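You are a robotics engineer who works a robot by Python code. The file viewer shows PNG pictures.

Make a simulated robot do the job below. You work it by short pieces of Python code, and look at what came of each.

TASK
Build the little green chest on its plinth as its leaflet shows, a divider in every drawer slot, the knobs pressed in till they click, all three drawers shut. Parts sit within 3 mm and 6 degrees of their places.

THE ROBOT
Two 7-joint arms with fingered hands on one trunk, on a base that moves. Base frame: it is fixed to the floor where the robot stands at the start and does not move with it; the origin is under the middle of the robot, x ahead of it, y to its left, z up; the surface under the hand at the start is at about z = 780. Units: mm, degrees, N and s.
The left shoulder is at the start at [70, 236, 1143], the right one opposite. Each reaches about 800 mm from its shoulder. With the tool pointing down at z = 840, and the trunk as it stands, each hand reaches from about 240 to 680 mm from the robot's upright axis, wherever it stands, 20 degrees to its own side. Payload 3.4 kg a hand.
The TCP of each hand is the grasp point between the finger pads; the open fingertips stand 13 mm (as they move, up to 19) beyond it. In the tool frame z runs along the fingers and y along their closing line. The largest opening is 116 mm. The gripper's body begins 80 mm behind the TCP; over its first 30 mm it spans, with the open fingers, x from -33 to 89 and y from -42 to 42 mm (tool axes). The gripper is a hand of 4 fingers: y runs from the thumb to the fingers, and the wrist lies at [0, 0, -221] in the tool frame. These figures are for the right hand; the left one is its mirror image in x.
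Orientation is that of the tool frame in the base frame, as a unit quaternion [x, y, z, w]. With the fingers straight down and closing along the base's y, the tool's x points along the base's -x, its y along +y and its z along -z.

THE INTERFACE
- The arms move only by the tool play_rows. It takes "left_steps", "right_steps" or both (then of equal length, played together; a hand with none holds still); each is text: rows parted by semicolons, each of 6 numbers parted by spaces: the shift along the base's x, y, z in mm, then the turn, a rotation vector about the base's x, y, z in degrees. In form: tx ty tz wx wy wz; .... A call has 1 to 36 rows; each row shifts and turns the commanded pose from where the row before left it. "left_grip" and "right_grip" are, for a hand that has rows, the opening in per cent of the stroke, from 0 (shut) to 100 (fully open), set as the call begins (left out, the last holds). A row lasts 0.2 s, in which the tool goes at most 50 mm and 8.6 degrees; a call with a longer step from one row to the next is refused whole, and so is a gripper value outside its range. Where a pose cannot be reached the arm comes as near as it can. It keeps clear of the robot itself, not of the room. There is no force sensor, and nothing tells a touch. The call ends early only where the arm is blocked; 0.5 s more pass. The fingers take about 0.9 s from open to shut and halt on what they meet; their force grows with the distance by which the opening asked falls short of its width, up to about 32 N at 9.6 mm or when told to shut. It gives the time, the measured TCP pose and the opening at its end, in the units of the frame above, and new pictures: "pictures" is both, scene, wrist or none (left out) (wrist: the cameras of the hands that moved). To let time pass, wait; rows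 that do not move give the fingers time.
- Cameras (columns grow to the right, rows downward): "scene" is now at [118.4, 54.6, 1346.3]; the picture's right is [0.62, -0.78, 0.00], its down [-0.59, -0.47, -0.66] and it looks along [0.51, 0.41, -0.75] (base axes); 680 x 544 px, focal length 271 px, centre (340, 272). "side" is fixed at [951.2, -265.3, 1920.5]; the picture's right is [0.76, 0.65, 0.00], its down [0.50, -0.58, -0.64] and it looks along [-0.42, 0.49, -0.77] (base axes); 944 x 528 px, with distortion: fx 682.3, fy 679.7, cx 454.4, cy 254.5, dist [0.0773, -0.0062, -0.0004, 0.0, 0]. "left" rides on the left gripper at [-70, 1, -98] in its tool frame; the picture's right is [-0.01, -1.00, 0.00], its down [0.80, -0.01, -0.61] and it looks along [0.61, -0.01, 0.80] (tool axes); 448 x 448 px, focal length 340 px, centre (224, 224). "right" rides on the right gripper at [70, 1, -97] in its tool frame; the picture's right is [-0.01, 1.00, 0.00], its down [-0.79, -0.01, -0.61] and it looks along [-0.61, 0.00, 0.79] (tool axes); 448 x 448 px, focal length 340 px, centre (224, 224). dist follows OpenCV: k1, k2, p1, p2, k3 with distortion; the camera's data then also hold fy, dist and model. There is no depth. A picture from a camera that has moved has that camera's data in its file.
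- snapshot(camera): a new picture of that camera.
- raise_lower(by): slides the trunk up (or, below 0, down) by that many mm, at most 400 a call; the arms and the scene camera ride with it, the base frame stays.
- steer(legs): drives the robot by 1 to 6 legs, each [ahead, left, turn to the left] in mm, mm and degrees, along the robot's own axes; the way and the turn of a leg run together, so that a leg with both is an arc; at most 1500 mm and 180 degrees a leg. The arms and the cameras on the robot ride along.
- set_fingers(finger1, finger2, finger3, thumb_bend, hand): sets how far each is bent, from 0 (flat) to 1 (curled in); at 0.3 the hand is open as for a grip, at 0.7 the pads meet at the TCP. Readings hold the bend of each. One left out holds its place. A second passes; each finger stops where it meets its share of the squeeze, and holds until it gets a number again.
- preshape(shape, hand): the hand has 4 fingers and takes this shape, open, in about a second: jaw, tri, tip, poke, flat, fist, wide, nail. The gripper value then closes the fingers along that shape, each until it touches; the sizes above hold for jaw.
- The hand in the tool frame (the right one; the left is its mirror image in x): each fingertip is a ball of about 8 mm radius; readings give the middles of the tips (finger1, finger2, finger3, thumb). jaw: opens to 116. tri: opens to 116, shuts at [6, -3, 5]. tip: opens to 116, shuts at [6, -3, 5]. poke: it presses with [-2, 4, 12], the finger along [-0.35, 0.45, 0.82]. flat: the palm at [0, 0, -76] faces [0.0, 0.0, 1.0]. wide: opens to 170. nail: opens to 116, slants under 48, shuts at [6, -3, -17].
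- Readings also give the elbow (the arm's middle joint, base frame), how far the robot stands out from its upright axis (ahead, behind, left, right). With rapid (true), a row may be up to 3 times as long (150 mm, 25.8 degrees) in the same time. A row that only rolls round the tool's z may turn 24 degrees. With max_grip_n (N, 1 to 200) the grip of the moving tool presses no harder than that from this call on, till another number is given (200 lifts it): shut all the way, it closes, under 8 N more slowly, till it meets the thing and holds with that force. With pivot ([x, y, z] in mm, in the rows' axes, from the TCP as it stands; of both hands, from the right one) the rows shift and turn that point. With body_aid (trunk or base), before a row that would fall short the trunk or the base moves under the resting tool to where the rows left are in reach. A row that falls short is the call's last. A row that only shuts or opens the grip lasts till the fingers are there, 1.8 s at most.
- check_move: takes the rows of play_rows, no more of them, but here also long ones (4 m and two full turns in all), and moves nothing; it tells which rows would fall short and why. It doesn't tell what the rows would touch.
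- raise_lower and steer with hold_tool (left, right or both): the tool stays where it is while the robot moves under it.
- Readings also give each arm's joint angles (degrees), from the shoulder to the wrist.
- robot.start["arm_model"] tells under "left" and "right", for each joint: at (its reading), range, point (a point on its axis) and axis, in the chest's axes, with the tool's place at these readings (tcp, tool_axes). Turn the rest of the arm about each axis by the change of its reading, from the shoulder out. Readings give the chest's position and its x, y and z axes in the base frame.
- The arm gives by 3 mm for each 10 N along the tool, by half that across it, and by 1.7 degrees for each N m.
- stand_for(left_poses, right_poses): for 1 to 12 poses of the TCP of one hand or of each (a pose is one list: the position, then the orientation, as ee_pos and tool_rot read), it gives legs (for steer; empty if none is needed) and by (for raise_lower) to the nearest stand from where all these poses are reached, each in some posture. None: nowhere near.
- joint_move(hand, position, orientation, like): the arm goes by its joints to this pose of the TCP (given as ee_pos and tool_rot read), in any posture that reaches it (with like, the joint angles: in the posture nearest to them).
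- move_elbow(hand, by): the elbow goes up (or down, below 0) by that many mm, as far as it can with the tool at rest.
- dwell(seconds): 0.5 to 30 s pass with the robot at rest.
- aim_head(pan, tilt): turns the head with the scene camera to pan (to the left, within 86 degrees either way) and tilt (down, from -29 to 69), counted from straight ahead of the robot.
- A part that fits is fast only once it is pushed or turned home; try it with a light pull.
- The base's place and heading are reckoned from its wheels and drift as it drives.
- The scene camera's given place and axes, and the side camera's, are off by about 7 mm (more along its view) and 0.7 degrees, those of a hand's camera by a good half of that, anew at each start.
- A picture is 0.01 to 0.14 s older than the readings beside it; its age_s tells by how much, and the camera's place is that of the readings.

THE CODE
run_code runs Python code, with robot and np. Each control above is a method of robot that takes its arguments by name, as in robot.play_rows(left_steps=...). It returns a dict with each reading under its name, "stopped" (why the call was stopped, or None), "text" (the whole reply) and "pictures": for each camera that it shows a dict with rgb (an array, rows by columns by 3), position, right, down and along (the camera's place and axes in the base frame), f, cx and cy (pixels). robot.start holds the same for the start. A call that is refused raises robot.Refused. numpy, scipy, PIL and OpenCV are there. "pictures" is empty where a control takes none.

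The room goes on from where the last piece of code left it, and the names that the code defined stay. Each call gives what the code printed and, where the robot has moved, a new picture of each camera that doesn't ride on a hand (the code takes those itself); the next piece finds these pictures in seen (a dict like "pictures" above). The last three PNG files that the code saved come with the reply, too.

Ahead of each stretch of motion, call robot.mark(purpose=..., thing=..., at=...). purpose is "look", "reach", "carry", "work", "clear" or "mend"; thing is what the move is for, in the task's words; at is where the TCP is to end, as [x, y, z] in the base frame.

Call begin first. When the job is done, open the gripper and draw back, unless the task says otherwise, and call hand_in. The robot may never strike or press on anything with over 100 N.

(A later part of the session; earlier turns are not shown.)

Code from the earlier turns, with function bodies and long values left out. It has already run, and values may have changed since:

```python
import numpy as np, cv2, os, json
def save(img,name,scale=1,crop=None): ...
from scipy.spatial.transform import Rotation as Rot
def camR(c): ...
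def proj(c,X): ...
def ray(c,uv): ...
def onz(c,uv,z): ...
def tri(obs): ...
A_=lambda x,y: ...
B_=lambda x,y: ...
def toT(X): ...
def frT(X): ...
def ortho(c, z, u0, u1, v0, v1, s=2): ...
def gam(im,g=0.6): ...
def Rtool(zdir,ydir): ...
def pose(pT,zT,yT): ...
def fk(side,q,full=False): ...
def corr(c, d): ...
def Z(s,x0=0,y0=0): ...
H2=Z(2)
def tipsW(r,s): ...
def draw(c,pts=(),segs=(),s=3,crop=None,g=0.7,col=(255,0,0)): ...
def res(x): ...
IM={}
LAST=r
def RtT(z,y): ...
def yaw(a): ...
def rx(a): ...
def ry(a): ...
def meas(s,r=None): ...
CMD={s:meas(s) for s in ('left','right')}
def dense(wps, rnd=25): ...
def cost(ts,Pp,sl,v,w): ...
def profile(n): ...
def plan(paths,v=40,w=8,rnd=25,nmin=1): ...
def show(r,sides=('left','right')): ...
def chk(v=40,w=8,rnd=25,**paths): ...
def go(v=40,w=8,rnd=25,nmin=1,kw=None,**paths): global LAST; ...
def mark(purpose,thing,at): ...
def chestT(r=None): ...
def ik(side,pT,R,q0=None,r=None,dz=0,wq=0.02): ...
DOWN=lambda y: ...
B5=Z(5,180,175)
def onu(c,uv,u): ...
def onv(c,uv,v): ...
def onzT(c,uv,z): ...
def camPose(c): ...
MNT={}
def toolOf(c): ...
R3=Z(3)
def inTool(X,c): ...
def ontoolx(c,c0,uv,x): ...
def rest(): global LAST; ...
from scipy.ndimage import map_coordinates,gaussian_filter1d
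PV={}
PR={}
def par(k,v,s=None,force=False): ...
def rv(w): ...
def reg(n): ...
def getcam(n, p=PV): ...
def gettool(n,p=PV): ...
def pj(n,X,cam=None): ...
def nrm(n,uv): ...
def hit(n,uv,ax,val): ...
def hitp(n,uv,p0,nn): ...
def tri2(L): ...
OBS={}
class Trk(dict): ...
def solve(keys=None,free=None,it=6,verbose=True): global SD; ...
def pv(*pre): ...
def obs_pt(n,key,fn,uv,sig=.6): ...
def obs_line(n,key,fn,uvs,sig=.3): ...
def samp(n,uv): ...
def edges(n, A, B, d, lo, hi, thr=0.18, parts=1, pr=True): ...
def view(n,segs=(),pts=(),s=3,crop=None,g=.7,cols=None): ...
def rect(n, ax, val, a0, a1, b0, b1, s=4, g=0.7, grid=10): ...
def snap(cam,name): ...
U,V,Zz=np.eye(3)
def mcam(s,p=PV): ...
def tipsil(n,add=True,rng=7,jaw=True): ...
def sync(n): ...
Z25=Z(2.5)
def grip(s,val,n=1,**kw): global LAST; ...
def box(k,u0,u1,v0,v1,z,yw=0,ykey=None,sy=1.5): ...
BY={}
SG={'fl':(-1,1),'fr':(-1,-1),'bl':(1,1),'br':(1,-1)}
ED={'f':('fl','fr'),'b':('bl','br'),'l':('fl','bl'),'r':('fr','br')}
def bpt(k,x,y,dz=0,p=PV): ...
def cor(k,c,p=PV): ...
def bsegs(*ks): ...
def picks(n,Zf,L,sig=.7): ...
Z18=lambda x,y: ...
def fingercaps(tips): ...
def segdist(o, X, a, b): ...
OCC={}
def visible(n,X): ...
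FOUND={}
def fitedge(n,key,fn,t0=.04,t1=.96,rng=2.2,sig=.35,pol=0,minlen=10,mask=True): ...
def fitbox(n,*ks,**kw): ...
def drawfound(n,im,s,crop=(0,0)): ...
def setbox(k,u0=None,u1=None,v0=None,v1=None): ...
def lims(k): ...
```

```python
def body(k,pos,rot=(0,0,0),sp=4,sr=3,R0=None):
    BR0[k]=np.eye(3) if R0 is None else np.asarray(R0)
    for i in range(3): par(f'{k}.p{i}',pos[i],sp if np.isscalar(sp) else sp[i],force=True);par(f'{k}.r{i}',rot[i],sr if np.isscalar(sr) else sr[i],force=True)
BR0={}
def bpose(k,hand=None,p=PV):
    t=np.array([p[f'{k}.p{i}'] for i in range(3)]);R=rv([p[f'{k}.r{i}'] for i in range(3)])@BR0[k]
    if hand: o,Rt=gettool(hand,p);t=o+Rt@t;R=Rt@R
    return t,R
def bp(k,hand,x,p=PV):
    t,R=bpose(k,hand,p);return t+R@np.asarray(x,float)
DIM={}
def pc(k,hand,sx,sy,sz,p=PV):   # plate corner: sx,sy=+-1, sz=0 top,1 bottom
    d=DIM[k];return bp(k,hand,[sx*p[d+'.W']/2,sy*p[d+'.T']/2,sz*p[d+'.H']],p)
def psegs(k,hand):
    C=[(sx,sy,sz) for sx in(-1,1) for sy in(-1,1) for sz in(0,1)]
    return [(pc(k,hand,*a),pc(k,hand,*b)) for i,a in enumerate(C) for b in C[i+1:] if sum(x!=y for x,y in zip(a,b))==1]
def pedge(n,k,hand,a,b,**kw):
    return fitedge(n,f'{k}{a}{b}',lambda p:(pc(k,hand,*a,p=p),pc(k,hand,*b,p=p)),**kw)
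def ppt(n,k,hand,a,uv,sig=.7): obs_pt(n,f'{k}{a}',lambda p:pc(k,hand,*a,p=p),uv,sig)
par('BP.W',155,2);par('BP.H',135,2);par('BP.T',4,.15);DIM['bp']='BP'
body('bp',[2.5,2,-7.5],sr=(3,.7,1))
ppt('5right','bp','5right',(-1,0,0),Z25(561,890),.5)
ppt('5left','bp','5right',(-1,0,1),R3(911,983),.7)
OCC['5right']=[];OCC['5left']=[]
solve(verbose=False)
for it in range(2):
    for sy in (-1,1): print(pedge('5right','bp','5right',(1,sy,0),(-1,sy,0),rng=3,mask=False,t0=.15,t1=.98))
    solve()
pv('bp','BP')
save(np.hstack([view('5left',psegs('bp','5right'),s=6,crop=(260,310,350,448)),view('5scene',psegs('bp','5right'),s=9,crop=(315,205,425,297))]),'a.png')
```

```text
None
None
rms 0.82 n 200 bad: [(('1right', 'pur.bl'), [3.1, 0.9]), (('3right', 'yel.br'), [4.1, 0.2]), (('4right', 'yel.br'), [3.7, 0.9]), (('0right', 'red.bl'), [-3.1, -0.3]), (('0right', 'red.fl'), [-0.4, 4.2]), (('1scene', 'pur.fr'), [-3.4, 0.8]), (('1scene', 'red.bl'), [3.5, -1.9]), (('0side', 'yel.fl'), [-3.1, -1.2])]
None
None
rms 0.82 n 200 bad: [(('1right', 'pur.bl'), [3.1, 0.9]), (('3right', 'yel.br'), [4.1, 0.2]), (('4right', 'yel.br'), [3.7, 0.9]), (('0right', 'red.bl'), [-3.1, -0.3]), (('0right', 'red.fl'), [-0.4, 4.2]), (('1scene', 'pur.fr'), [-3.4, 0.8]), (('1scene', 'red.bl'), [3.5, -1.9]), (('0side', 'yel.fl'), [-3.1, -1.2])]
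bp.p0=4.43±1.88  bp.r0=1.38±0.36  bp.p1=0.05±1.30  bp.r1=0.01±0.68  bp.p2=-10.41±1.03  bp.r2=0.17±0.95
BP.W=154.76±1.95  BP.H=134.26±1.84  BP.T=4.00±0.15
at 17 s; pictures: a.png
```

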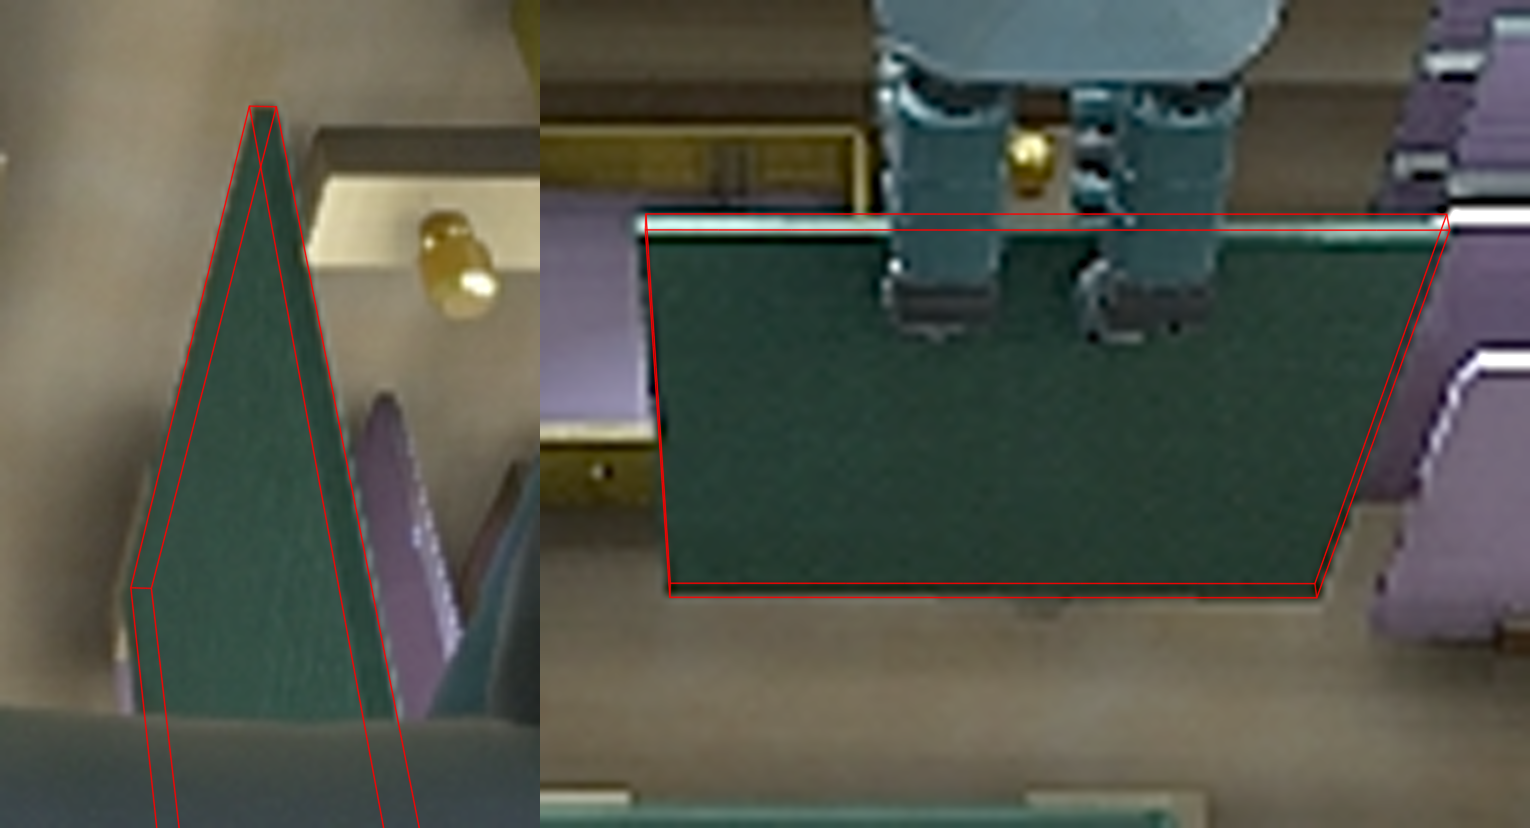

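```python
def prune(th=3):
    for k in list(OBS):
        if k[0]!='c' and not str(k[1]).startswith('tip') and np.abs(OBS[k](PV)).max()>th: del OBS[k]
prune()
PV['bp.p1']=1.7
for it in range(2):
    for sy in (-1,1): print(pedge('5right','bp','5right',(1,sy,0),(-1,sy,0),rng=3,mask=False,t0=.15,t1=.95))
    for n in ('1scene','5scene'):
        OCC[n]=[(660,670,30,188,838,977)] if n=='5scene' else []
        fitbox(n,'flo:blr','hold:lrb','jig:lrb','mat:fr','red:fb',rng=1.5,sig=.4)
    pedge('5left','bp','5right',(-1,-1,1),(-1,-1,0),t1=.5,mask=False);pedge('5left','bp','5right',(-1,1,1),(1,1,1),t1=.7,mask=False)
    pedge('5scene','bp','5right',(-1,1,1),(1,1,1),rng=1.5,mask=False);pedge('5scene','bp','5right',(-1,1,0),(-1,1,1),rng=1.5,mask=False);pedge('5scene','bp','5right',(1,-1,0),(1,-1,1),rng=1.5,mask=False)
    solve()
pv('bp','BP','m_scene')
for k in ('flo','rim','out'): print(k,lims(k))
for a in [(-1,0,1),(1,0,1),(-1,0,0),(1,0,0)]: print(a,pc('bp','5right',*a))
print(gettool('5right'))
print('rack, far end',hit('3right',Z25(547,718),'z',921.5),hit('2right',R3(430,657),'z',921.5),tri2([('3right',Z25(547,718)),('2right',R3(430,657)),('4right',H2(449,711))]))
print(tri2([('0side',A_(1037,1135)),('1scene',B5(1470,33))]),tri2([('0side',A_(1094,789)),('1scene',B5(1137,32))]))
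```

```text
[1.1  2.99]
[1.63 2.83]
rms 0.76 n 221 bad: []
[ 1.63 -0.61]
[0.55 0.16]
rms 0.76 n 221 bad: []
bp.p0=4.82±0.77  bp.r0=1.40±0.19  bp.p1=0.90±0.09  bp.r1=0.24±0.34  bp.p2=-10.47±0.52  bp.r2=0.92±0.09
BP.W=156.40±0.72  BP.H=133.25±1.03  BP.T=3.80±0.09
m_scene0=0.14±1.85  m_scene1=-5.64±2.03  m_scene2=7.78±1.28  m_scene3=-0.86±0.18  m_scene4=0.08±0.16  m_scene5=0.39±0.11
flo [507.92 622.06  71.92 217.91 805.04]
rim [507.92 628.44  65.31 224.36 805.06]
out [503.36 633.25  60.   229.83 805.04]
(-1, 0, 1) [671.24 182.41 844.57]
(1, 0, 1) [667.7   26.05 845.51]
(-1, 0, 0) [668.06 183.29 977.78]
(1, 0, 0) [664.52  26.92 978.71]
(array([667.22, 109.9 , 967.77]), array([[-0.01, -1.  , -0.  ],
       [-1.  ,  0.01, -0.  ],
       [ 0.  ,  0.  , -1.  ]]))
rack, far end [865.06   3.36 921.5 ] [865.35   3.24 921.5 ] (array([864.53,   1.9 , 922.88]), array([0.49, 0.41, 0.83]))
(array([ 865.21, -151.84,  918.75]), array([0.18, 0.18])) (array([866.36,   2.85, 919.62]), array([0.02, 0.02]))
at 17 s; pictures: none, as the robot has not moved
```

```python
def toolfor(k,x,Xw,Rw):
    # tool pose that puts the part's point x at Xw with the part's axes Rw
    t,R=bpose(k);Rt=Rw.as_matrix()@R.T;return np.asarray(Xw)-Rt@(t+R@np.asarray(x,float)),Rot.from_matrix(Rt)
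def syncp(n):
    s=IM[n]['cam'];p,R=gettool(n);CMD[s]=(p,Rot.from_matrix(R));return p
sync('5right')
def back_at(h,du=0,dv=0): return toolfor('bp',[0,0,PV['BP.H']],bpt('flo',60.25+du,dv,h),yaw(PV['flo.y'])*DOWN([-1,0,0]))
print(back_at(7)[0])
r=go(right=[back_at(28),back_at(7)],v=22,rnd=12)
```

```text
[625.86 149.04 934.82]
5 rows
right T [622.96 147.85 935.6 ] err [-2.91 -1.18  0.78] rot err [ 0.23 -0.26 -0.11] w 0.1 q [94.3, 30.4, -92.0, 109.1, -85.4, 88.6, 85.2] elbow [ 570.83 -151.13 1162.2 ]
t 18.9 stopped None chest z 1144.0
["right joints allow a turn about the tool's z of: [90.0, -250.0]"]
at 19 s; pictures: scene, side
```

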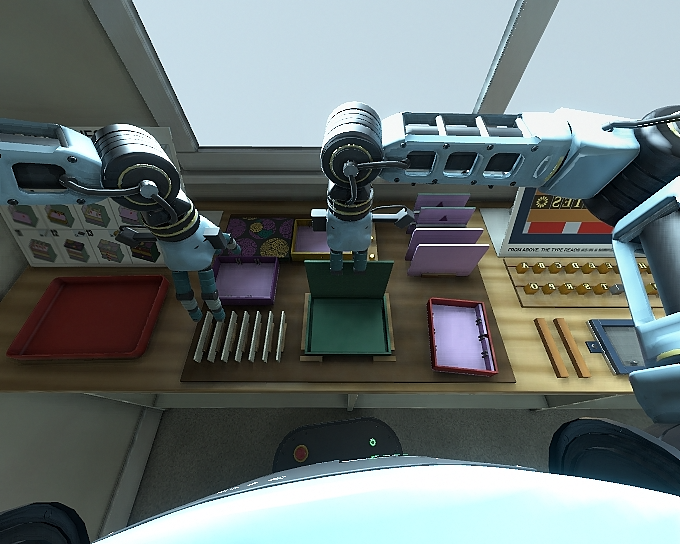

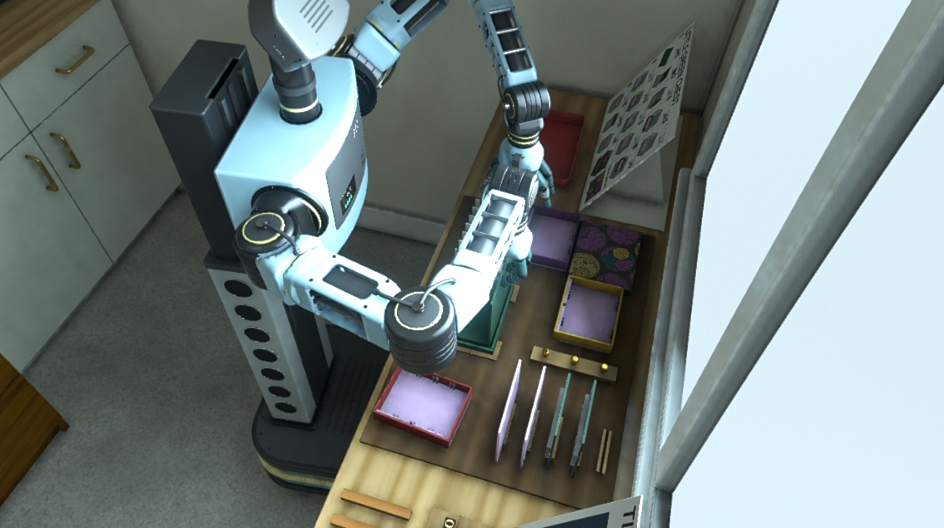

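```python
for c in ('left','right','scene'): snap(c,'6'+c)
def copycam(a,b):
    IM[b]['o0'],IM[b]['R0']=IM[a]['o0'],IM[a]['R0']
    for i in range(6): PV[f'i_{b}_{i}']=PV[f'i_{a}_{i}']
copycam('5left','6left');copycam('5scene','6scene')
body('bp6',bpose('bp')[0],[PV[f'bp.r{i}'] for i in range(3)],sp=(.5,.5,.5),sr=(1,.3,.5));DIM['bp6']='BP'
OCC['6right']=[(622,628,66,223,812,947)];OCC['6left']=OCC['6right'];OCC['6scene']=OCC['6right']
for it in range(2):
    fitbox('6right','hold','flo:lf','out:f','rim:l','yel:r',rng=3)
    fitbox('6left','hold:lr','pur:frb','flo:lbf','rim:lb','out:lfb','red:b','jig:l')
    fitbox('6scene','flo:blr','jig:lr','mat:fr','red:fb',rng=1.5,sig=.4)
    for sy in (-1,1): pedge('6right','bp6','6right',(1,sy,0),(-1,sy,0),rng=3,mask=False,t0=.15,t1=.95)
    solve()
save(np.hstack([view('6left',psegs('bp6','6right'),s=6,crop=(215,250,300,420)),view('6left',s=6,crop=(215,250,300,420),g=.5),drawfound('6right',view('6right',s=1020/448),1020/448,np.zeros(2))]),'a.png')
save(np.vstack([view('6scene',psegs('bp6','6right'),s=9,crop=(290,250,410,310)),view('6scene',s=9,crop=(290,280,410,310))]),'b.png')
```

```text
rms 0.75 n 250 bad: [(('5scene', 'jig:b'), [2.2, 3.0])]
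rms 0.75 n 250 bad: [(('5scene', 'jig:b'), [2.2, 3.0])]
at 19 s; pictures: b.png
```

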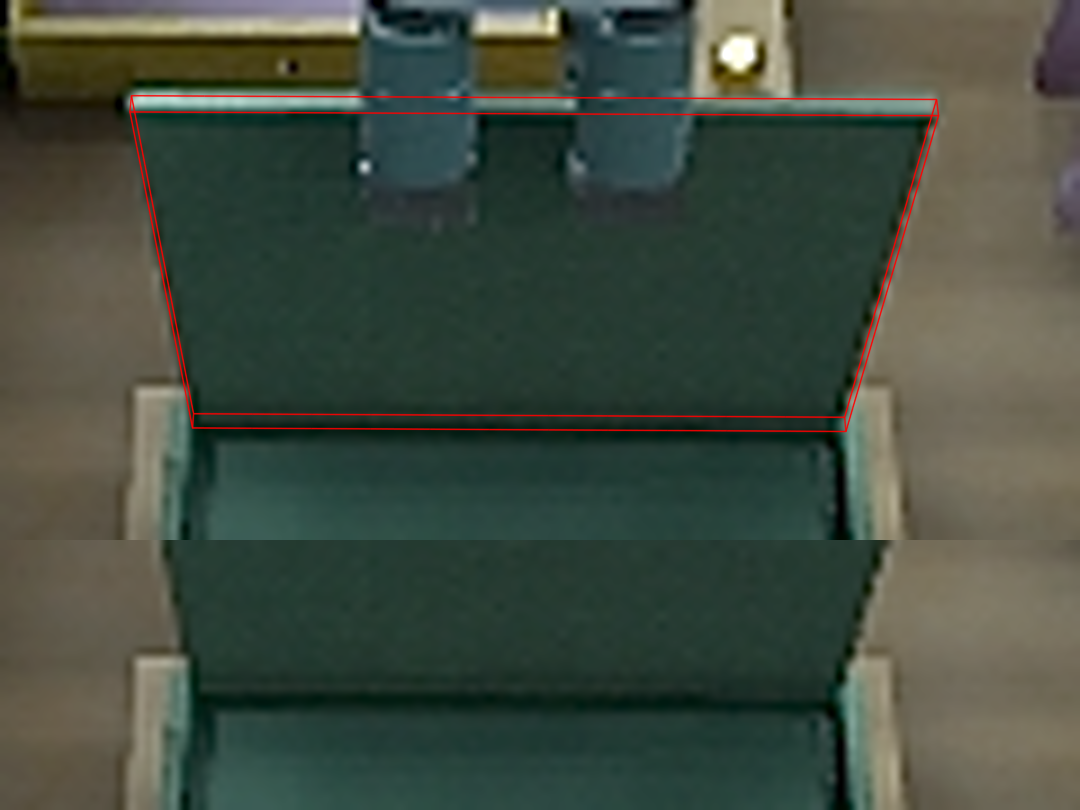

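```python
for a in [(-1,0,1),(1,0,1),(-1,0,0),(1,0,0)]: print(a,pc('bp6','6right',*a))
print(gettool('6right')[0],bpt('flo',60.25,78),bpt('flo',60.25,-78));pv('bp6','i_6')
save(np.hstack([view('6left',psegs('bp6','6right'),s=7,crop=(220,250,290,385)),view('6left',s=7,crop=(220,250,290,385),g=.5),drawfound('6right',view('6right',s=945/448),945/448,np.zeros(2))[:,250:800]]),'a.png')
```

```text
(-1, 0, 1) [624.74 221.7  812.65]
(1, 0, 1) [622.34  65.24 812.66]
(-1, 0, 0) [624.13 221.71 945.89]
(1, 0, 0) [621.72  65.25 945.9 ]
[623.61 148.34 935.4 ] [626.17 222.14 804.78] [624.17  66.15 804.78]
bp6.p0=4.82±0.50  bp6.r0=1.40±1.00  bp6.p1=0.90±0.09  bp6.r1=0.22±0.30  bp6.p2=-10.50±0.49  bp6.r2=0.92±0.10
i_6left_0=-0.38±0.44  i_6left_1=-0.18±0.49  i_6left_2=0.73±0.47  i_6left_3=0.00±0.04  i_6left_4=0.01±0.04  i_6left_5=-0.03±0.04  i_6right_0=0.39±0.48  i_6right_1=0.37±0.40  i_6right_2=-0.39±0.64  i_6right_3=0.01±0.05  i_6right_4=-0.01±0.05  i_6right_5=-0.00±0.05  i_6scene_0=0.07±0.80  i_6scene_1=0.00±0.78  i_6scene_2=0.07±0.81  i_6scene_3=0.00±0.06  i_6scene_4=0.01±0.06  i_6scene_5=0.00±0.06
at 19 s; pictures: a.png
```

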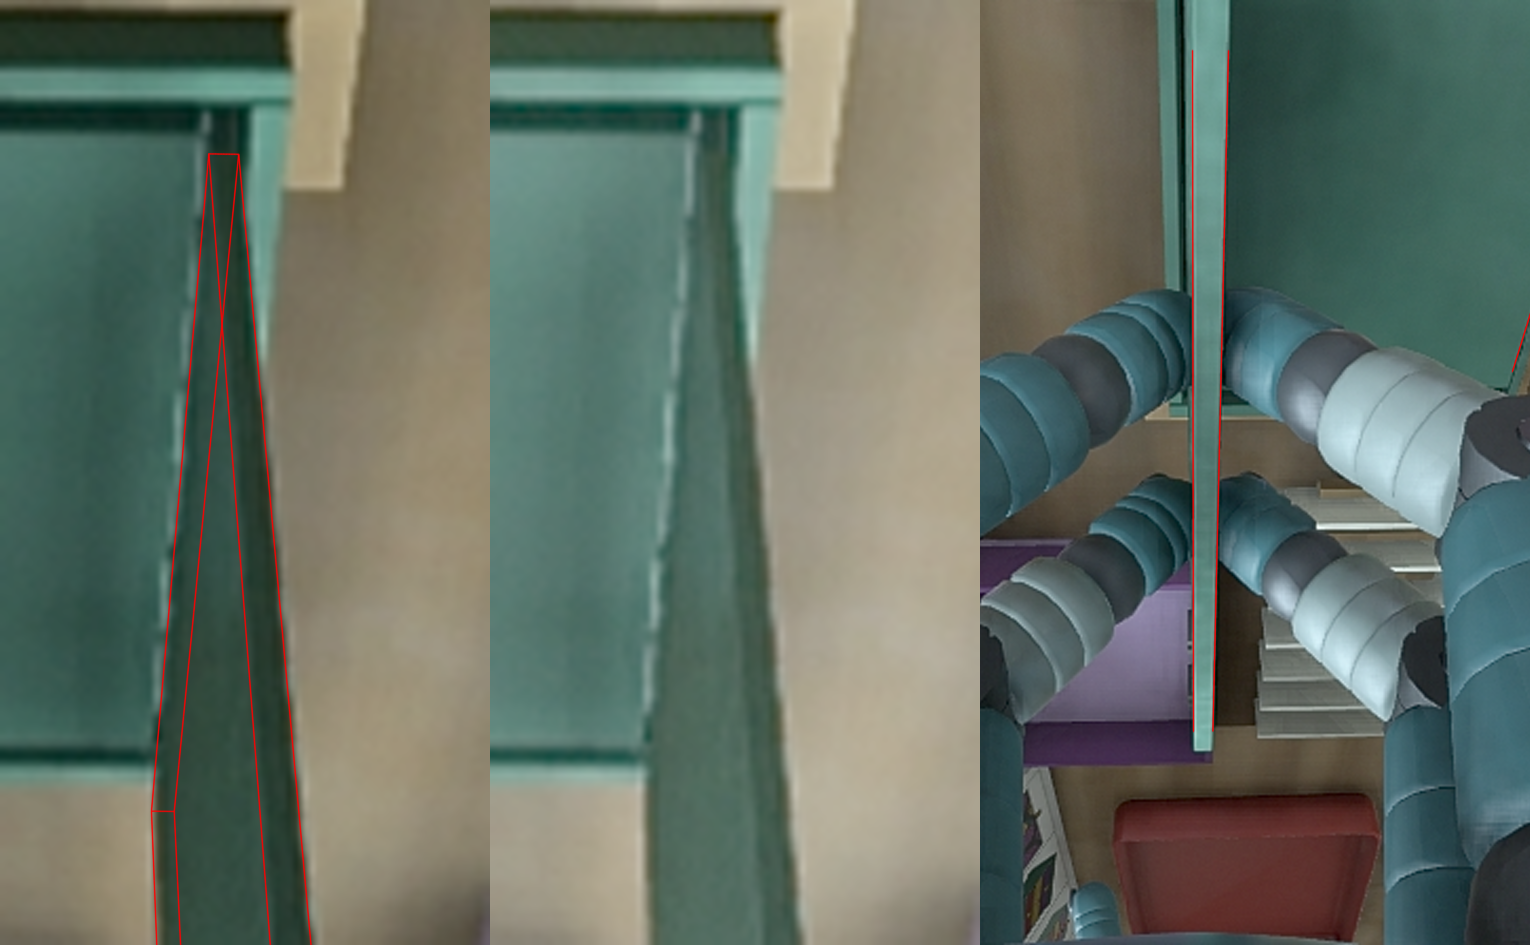

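```python
for k in ('p0','p1','p2','r0','r1','r2'): PV['bp.'+k]=PV['bp6.'+k] if False else PV['bp.'+k]
sync('6right')
r=go(right=[back_at(1.5)],v=4,nmin=2)
def look(tag,*cs,still=()):
    for c in cs:
        snap(c,tag+c)
        if c in still: copycam(still[c],tag+c)
r=rest()
look('7','right','left',still={'left':'5left'})
OCC['7right']=[(623,628,66,223,806,941)];OCC['7left']=OCC['7right']
for it in range(2):
    fitbox('7right','hold','flo:lf','out:fb','rim:lb','pur:r',rng=3)
    fitbox('7left','hold:lr','pur:frb','flo:lf','rim:l','out:lf','red:b','jig:l')
    solve([k for k in OBS if k[0] in('7right','7left')],free=lambda u:u.startswith('i_7'))
print([k[1] for k in OBS if k[0]=='7right'])
for a in [(-1,0,1),(1,0,1)]: print(a,pc('bp','7right',*a))
print(gettool('7right')[0],bpt('flo',60.25,78),bpt('flo',60.25,-78))
save(np.hstack([view('7left',psegs('bp','7right'),s=7,crop=(220,250,290,385)),view('7left',s=7,crop=(220,250,290,385),g=.5),view('7right',s=4.2,crop=(185,0,265,225))]),'a.png')
```

```text
2 rows
right T [624.77 148.27 928.2 ] err [-1.04 -0.65 -0.98] rot err [0.03 0.33 0.08] w 0.1 q [93.6, 30.3, -92.4, 108.4, -85.7, 88.1, 84.6] elbow [ 573.23 -154.13 1156.5 ]
t 19.7 stopped None chest z 1144.0
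["right joints allow a turn about the tool's z of: [90.0, -250.0]"]
rms 0.47 n 16 bad: []
rms 0.48 n 16 bad: []
['hold:l', 'flo:f', 'out:f', 'out:b']
(-1, 0, 1) [624.68 221.63 805.49]
(1, 0, 1) [622.43  65.17 805.16]
[625.14 147.89 928.23] [626.17 222.14 804.78] [624.17  66.15 804.78]
at 20 s; pictures: scene, side, a.png
```

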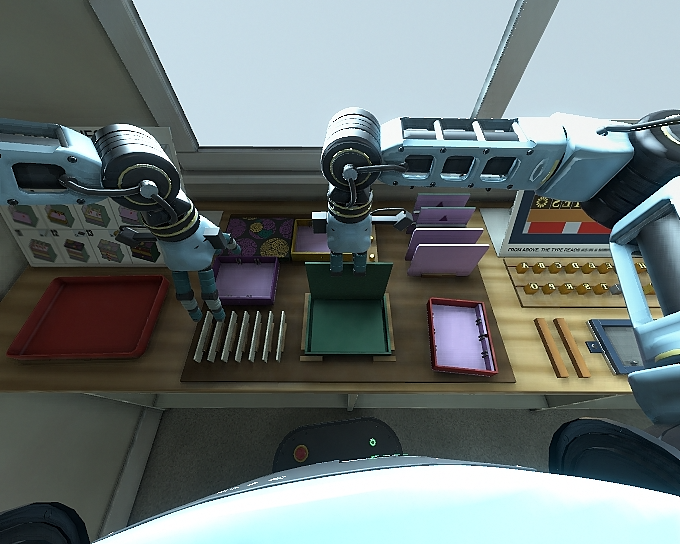

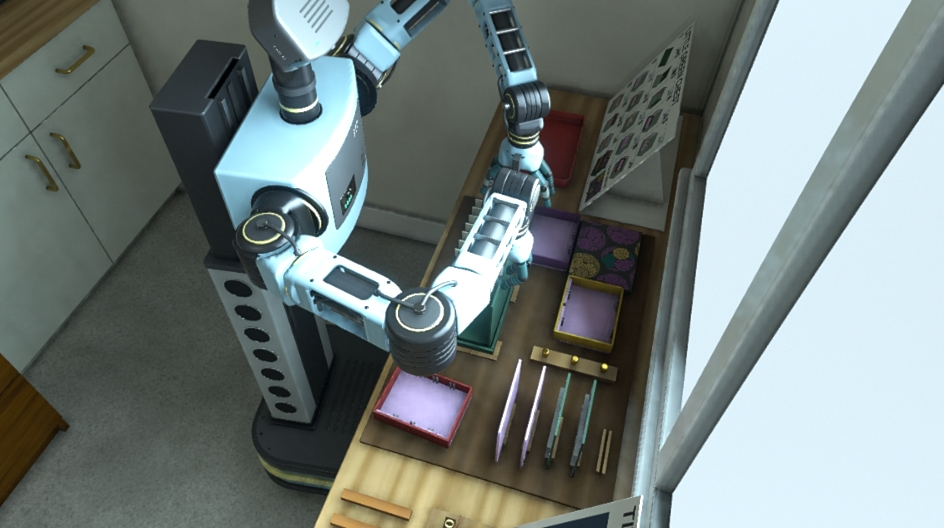

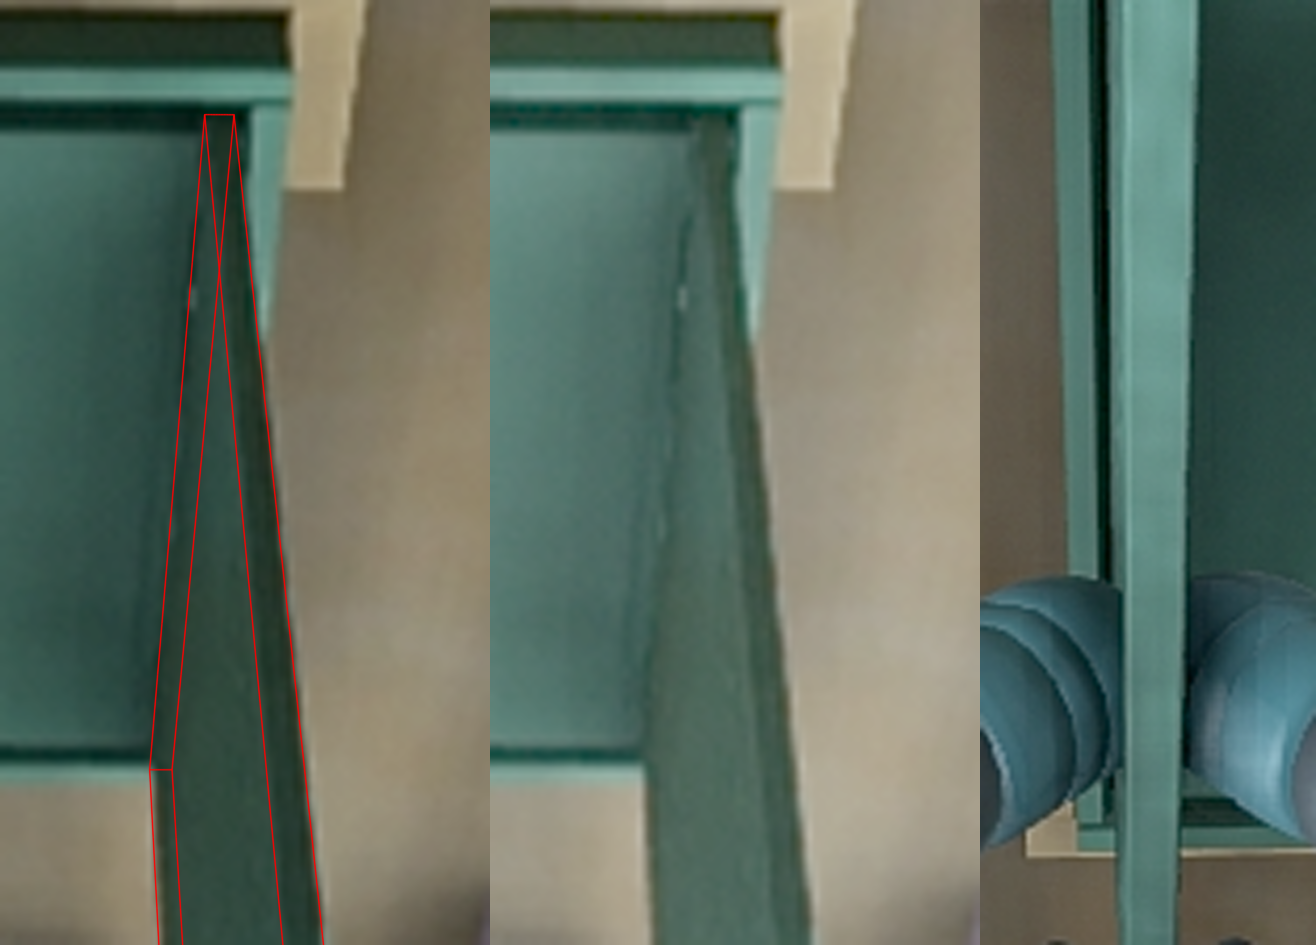

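```python
body('bp7',bpose('bp')[0],[PV[f'bp.r{i}'] for i in range(3)],sp=(.5,.3,.5),sr=(1,.3,.3));DIM['bp7']='BP'
for it in range(2):
    for sy in (-1,1): pedge('7right','bp7','7right',(1,sy,0),(-1,sy,0),rng=3,mask=False,t0=.15,t1=.95)
    print(pedge('7left','bp7','7right',(-1,-1,1),(-1,-1,0),t0=.08,t1=.6,mask=False),pedge('7left','bp7','7right',(1,1,1),(1,1,0),t0=.05,t1=.35,mask=False))
    solve([k for k in OBS if k[0] in('7right','7left')],free=lambda u:u.startswith(('i_7','bp7')))
pv('bp7')
e=[]
for sx in (-1,1):
    X=pc('bp7','7right',sx,0,1);G=bpt('flo',60.25,-78*sx);e.append(X-G);print(X,X-G)
```

```text
[ 0.14 -0.24] [ 0.09 -0.36]
rms 0.49 n 20 bad: []
[0.05 0.04] [ 0.06 -0.05]
rms 0.48 n 20 bad: []
bp7.p0=4.74±0.50  bp7.r0=1.55±0.16  bp7.p1=0.92±0.06  bp7.r1=0.22±0.30  bp7.p2=-10.37±0.49  bp7.r2=0.91±0.07
[625.07 221.64 805.53] [-1.1  -0.51  0.75]
[622.87  65.18 805.15] [-1.3  -0.98  0.37]
at 20 s; pictures: none, as the robot has not moved
```

```python
def rel(s,*ds,kw=None,pr=True):
    # rows given in bench axes: (du,dv,dz[,wu,wv,wz])
    global LAST
    rows=[];p,R=CMD[s]
    for d in ds:
        d=np.r_[d,np.zeros(6-len(d))];rows.append(' '.join('%.3f'%x for x in np.r_[frT(d[:3]),frT(d[3:])]));p=p+d[:3];R=Rot.from_rotvec(np.radians(d[3:]))*R
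    r=robot.play_rows(**{s+'_steps':'; '.join(rows)},**(kw or {}));LAST=r;CMD[s]=(p,R)
    if pr: show(r,[s])
    return r
sync('7right')
r=rel('right',(1.3,.7,.2),(0,0,-1),(0,0,-2),(0,0,-2),(0,0,-2));print(r['right_fingertips'])
look('8','right','left',still={'left':'5left'})
OCC['8right']=[(623,628,66,223,800,935)]
for it in range(2):
    fitbox('8right','hold','flo:lf','out:fb','rim:lb','pur:r',rng=3);solve([k for k in OBS if k[0]=='8right'],free=lambda u:u.startswith('i_8'))
print(gettool('8right')[0])
for a in [(-1,0,1),(1,0,1)]: print(a,pc('bp7','8right',*a))
save(np.hstack([view('8left',psegs('bp7','8right'),s=6,crop=(220,250,290,385)),view('8left',s=6,crop=(220,250,290,385),g=.5),view('8right',psegs('bp7','8right'),s=2.25,crop=(185,20,265,380))]),'a.png')
```

```text
right T [628.05 148.05 921.7 ] err [ 1.62 -0.54  0.28] rot err [-0.07  0.05  0.17] w 0.1 q [92.8, 29.8, -93.1, 107.6, -86.5, 87.5, 84.1] elbow [ 573.32 -150.9  1155.2 ]
t 21.5 stopped None chest z 1144.0
[[19.4, 7.1, 3.8], [-18.3, 6.1, 3.8], [-19.2, -5.9, 4.6], [19.5, -6.4, 3.8]]
rms 1.7 n 7 bad: [(('8right', 'rim:b'), [4.1, 4.0])]
rms 1.85 n 6 bad: [(('8right', 'rim:b'), [4.3, 4.1])]
[627.68 148.83 920.76]
(-1, 0, 1) [627.42 222.11 797.79]
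(1, 0, 1) [625.52  65.64 798.01]
at 21 s; pictures: scene, side, a.png
```

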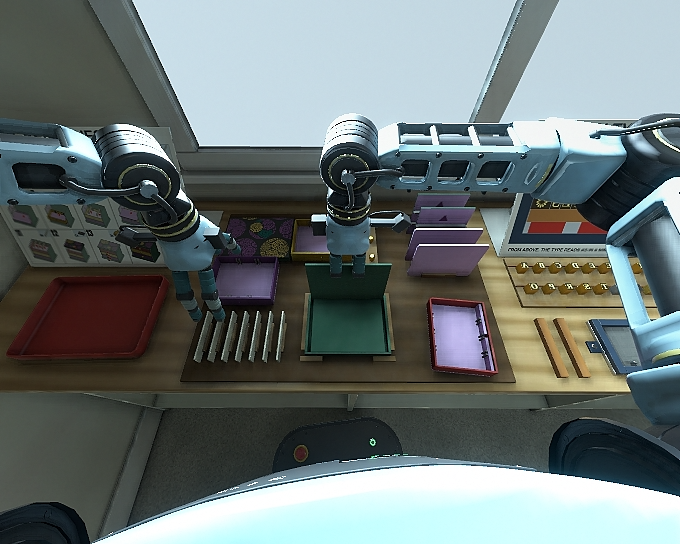

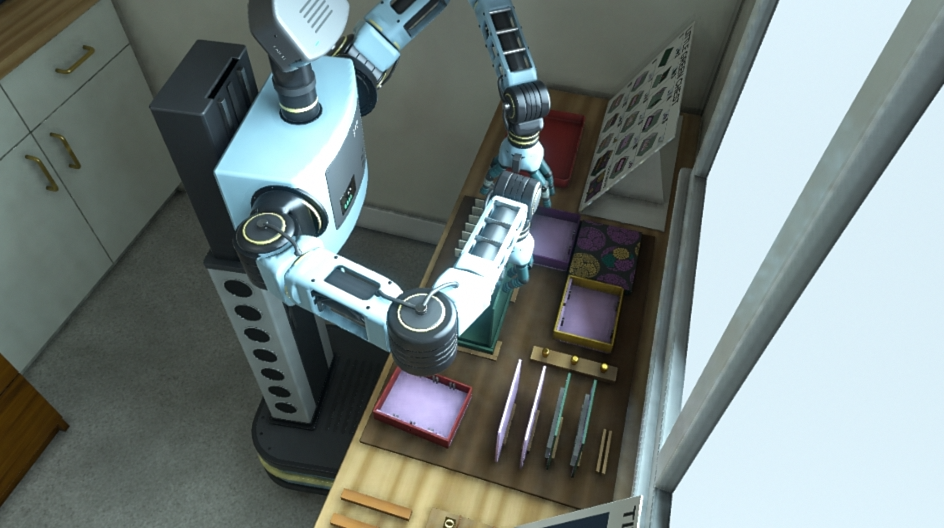

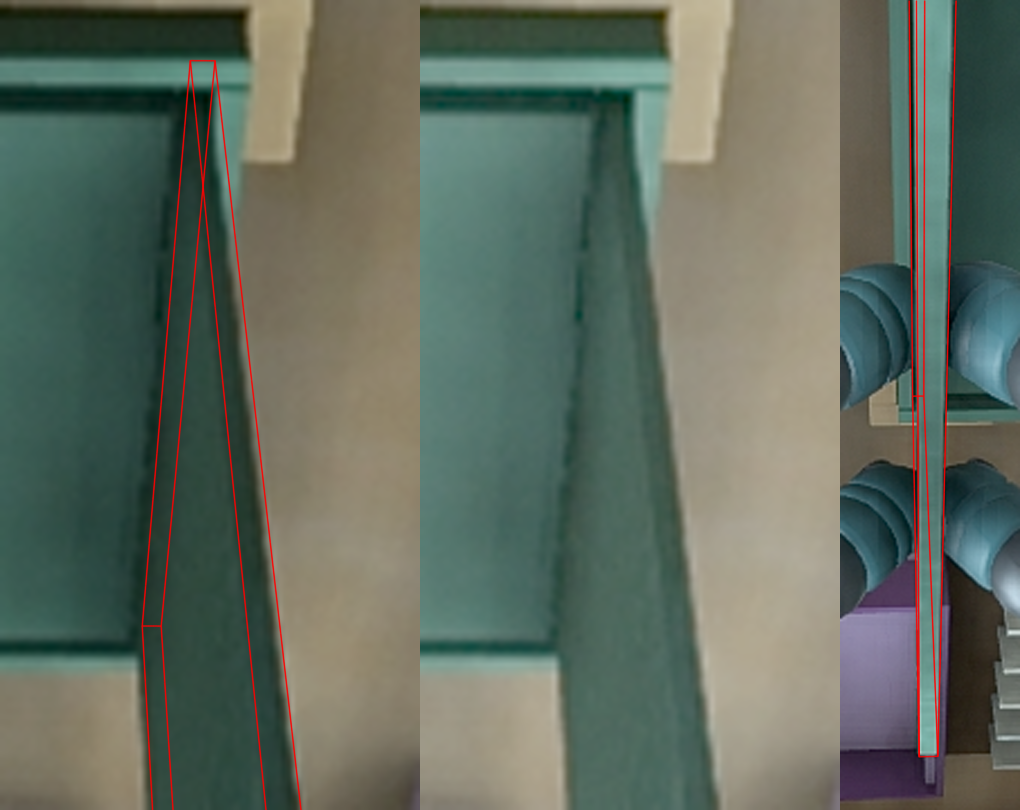

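```python
OBS.pop(('8right','rim:b'),None)
mark('work','back panel',[625.5,148.5,916])
r=rel('right',(0,0,-2),(0,0,-2),(0,0,-1.5));print(r['right_fingertips'])
look('9','right','left',still={'left':'5left'})
OCC['9right']=[(623,628,66,223,800,930)]
for n in ('8right','9right'):
    for it in range(2):
        fitbox(n,'hold','flo:f','out:fb','pur:r','jig:l',rng=2);solve([k for k in OBS if k[0]==n],free=lambda u:u.startswith('i_'+n))
    print(gettool(n)[0])
for n in ('7right','8right','9right'):
    X=pc('bp7',n,-1,0,0);edges(n,X+[-1,0,0],X+[1,0,0],V,-5,5,thr=.5)
```

```text
right T [627.51 147.3  916.4 ] err [ 1.08 -1.28  0.48] rot err [-0.07  0.05  0.17] w 0.1 q [92.4, 29.9, -93.4, 107.7, -87.1, 87.0, 84.1] elbow [ 570.01 -155.79 1151.6 ]
t 22.3 stopped None chest z 1144.1
[[19.4, 7.1, 3.8], [-18.3, 6.1, 3.8], [-19.2, -5.9, 4.6], [19.5, -6.4, 3.8]]
rms 0.53 n 6 bad: []
rms 0.57 n 6 bad: []
[627.4  148.83 920.43]
rms 0.46 n 6 bad: []
rms 0.45 n 6 bad: []
[627.1  148.35 915.81]
7right [625.6 221.3 938.8] -0.09(-11.7)
8right [627.8 222.3 930.7] -0.68(-5.1)
9right [627.5 221.8 926.2] -0.15(-7.5)
at 22 s; pictures: scene, side
```

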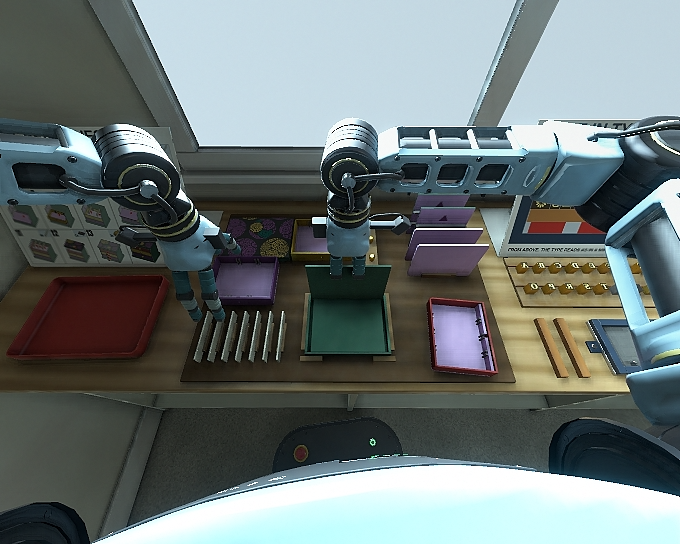

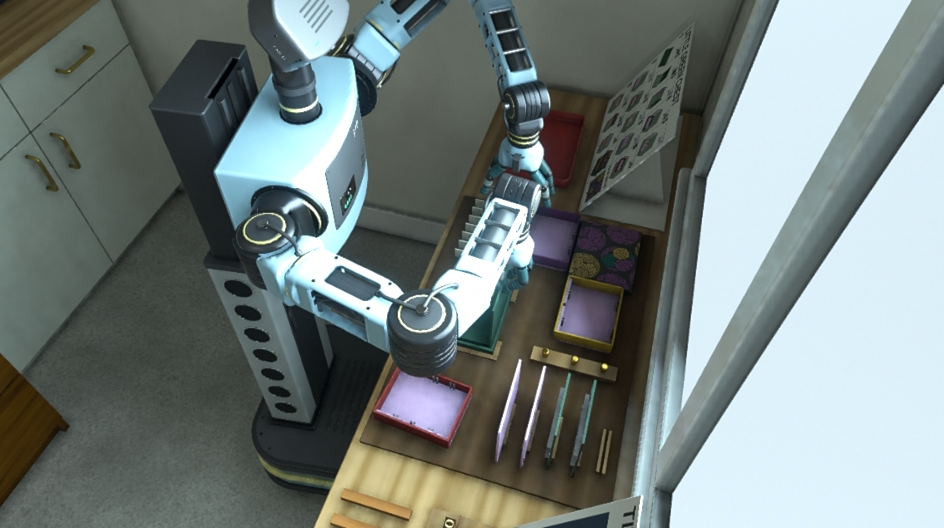

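```python
r=rel('right',(-.3,0,-2),(0,0,-1.5));print(r['right_fingertips'])
look('10','right')
n='10right';OCC[n]=[(623,628,66,223,800,926)]
for it in range(2):
    fitbox(n,'hold','flo:f','out:fb','pur:r','jig:l',rng=2);solve([k for k in OBS if k[0]==n],free=lambda u:u.startswith('i_'+n))
print(gettool(n)[0])
X=pc('bp7',n,-1,0,0);edges(n,X+[-1,0,0],X+[1,0,0],V,-5,5,thr=.5)
```

```text
right T [626.32 148.58 915.3 ] err [ 0.19 -0.    2.88] rot err [ 0.06 -0.15  0.16] w 0.1 q [92.2, 29.9, -93.5, 107.7, -87.3, 86.9, 84.2] elbow [ 570.79 -153.73 1148.8 ]
t 23.0 stopped None chest z 1144.4
[[19.4, 7.1, 3.8], [-18.3, 6.1, 3.8], [-19.2, -5.9, 4.6], [19.5, -6.4, 3.8]]
rms 0.79 n 6 bad: []
rms 0.8 n 6 bad: []
[626.41 148.75 915.02]
10right [626.9 222.2 925.5] 0.26(-4.9)
at 23 s; pictures: scene, side
```

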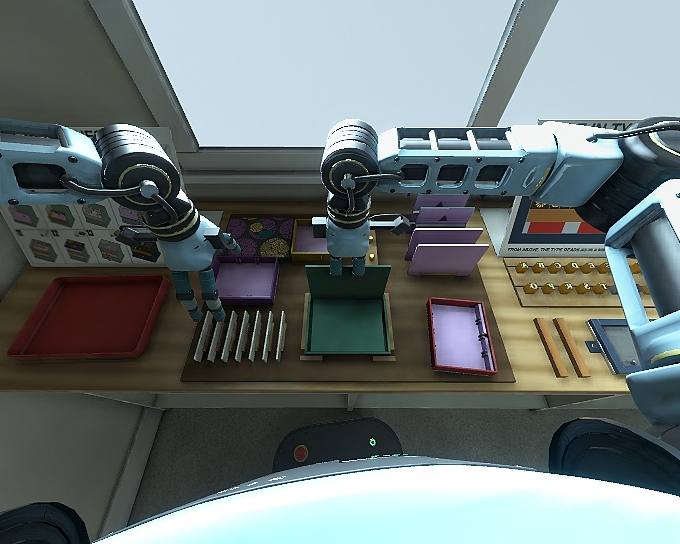

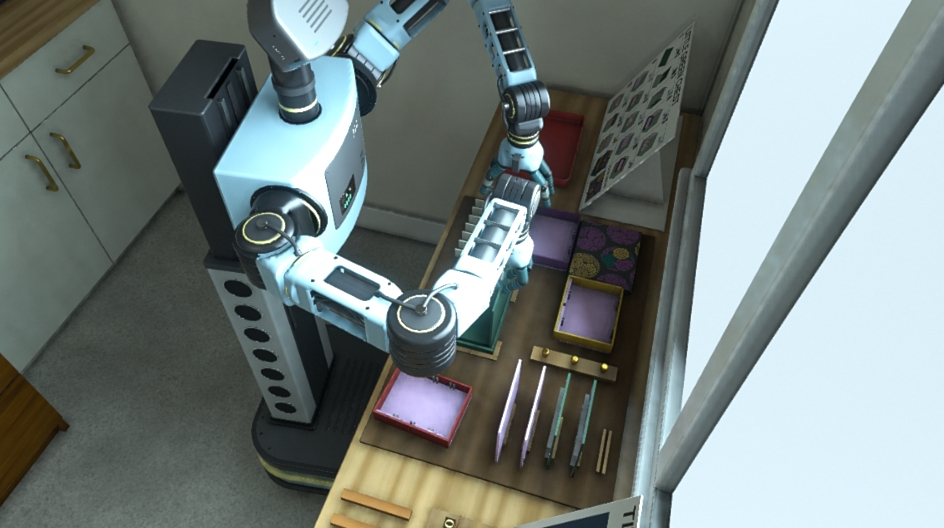

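```python
mark('clear','back panel',[626,148,965])
r=rel('right',(0,0,2.5),(0,0,0),(0,0,0),(0,0,4),kw=dict(right_grip=15))
RF=yaw(179.3)*DOWN([-1,0,0])
p0=CMD['right'][0]
path=[([p0[0],p0[1],968],CMD['right'][1]),([720,40,985],yaw(90)*DOWN([-1,0,0])),([815,-66,975],yaw(170)*DOWN([-1,0,0])),([820,-70.5,950],RF)]
chk(right=path,w=8.4)
mark('reach','side panel',[820,-70.5,913])
r=go(right=path,w=8.4)
```

```text
right T [626.31 148.8  918.  ] err [ 0.17  0.22 -0.92] rot err [-0.01 -0.05  0.17] w 17.8 q [92.4, 30.0, -93.2, 107.8, -87.0, 87.1, 84.2] elbow [ 572.22 -151.19 1152.6 ]
t 24.2 stopped None chest z 1144.1
25 rows: every row is in reach
right fingertips at the last pose, as now bent (base frame): [[789.0, 285.0, 944.0], [804.0, 250.0, 944.0], [772.0, 237.0, 944.0], [758.0, 272.0, 944.0]]
25 rows
right T [820.62 -70.94 949.5 ] err [ 0.62 -0.44 -0.5 ] rot err [0.03 0.16 0.3 ] w 17.4 q [91.1, 43.0, -86.2, 68.8, -90.9, 94.5, -147.0] elbow [ 550.16 -209.96 1148.9 ]
t 30.4 stopped None chest z 1143.4
["right joints allow a turn about the tool's z of: [320.0, -20.0]"]
at 30 s; pictures: scene, side
```

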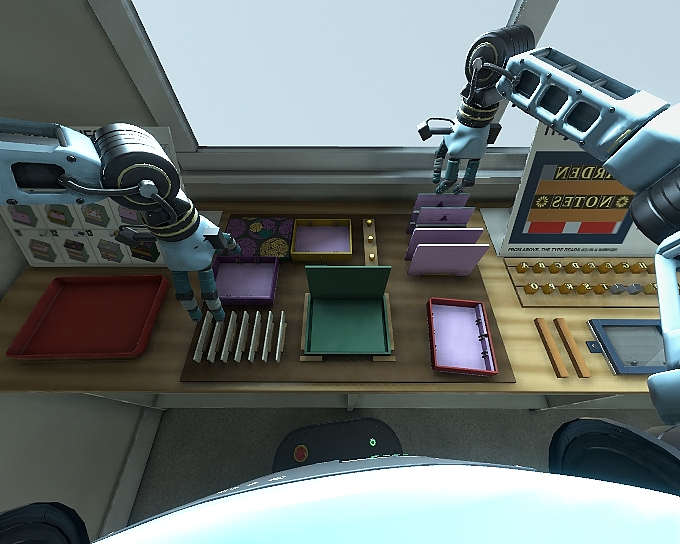

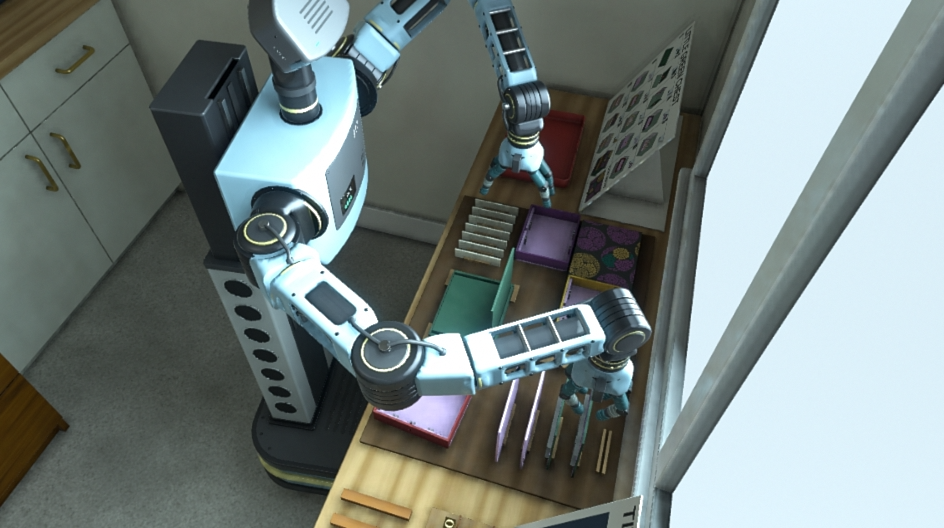

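```python
look('11','right','left','scene','side',still={'left':'5left','scene':'5scene'})
print(gettool('11right')[0])
save(np.hstack([view('11right',s=2),view('11left',s=896/198,crop=(190,250,310,448))]),'a.png')
```

```text
[820.82 -71.01 949.53]
at 30 s; pictures: a.png
```

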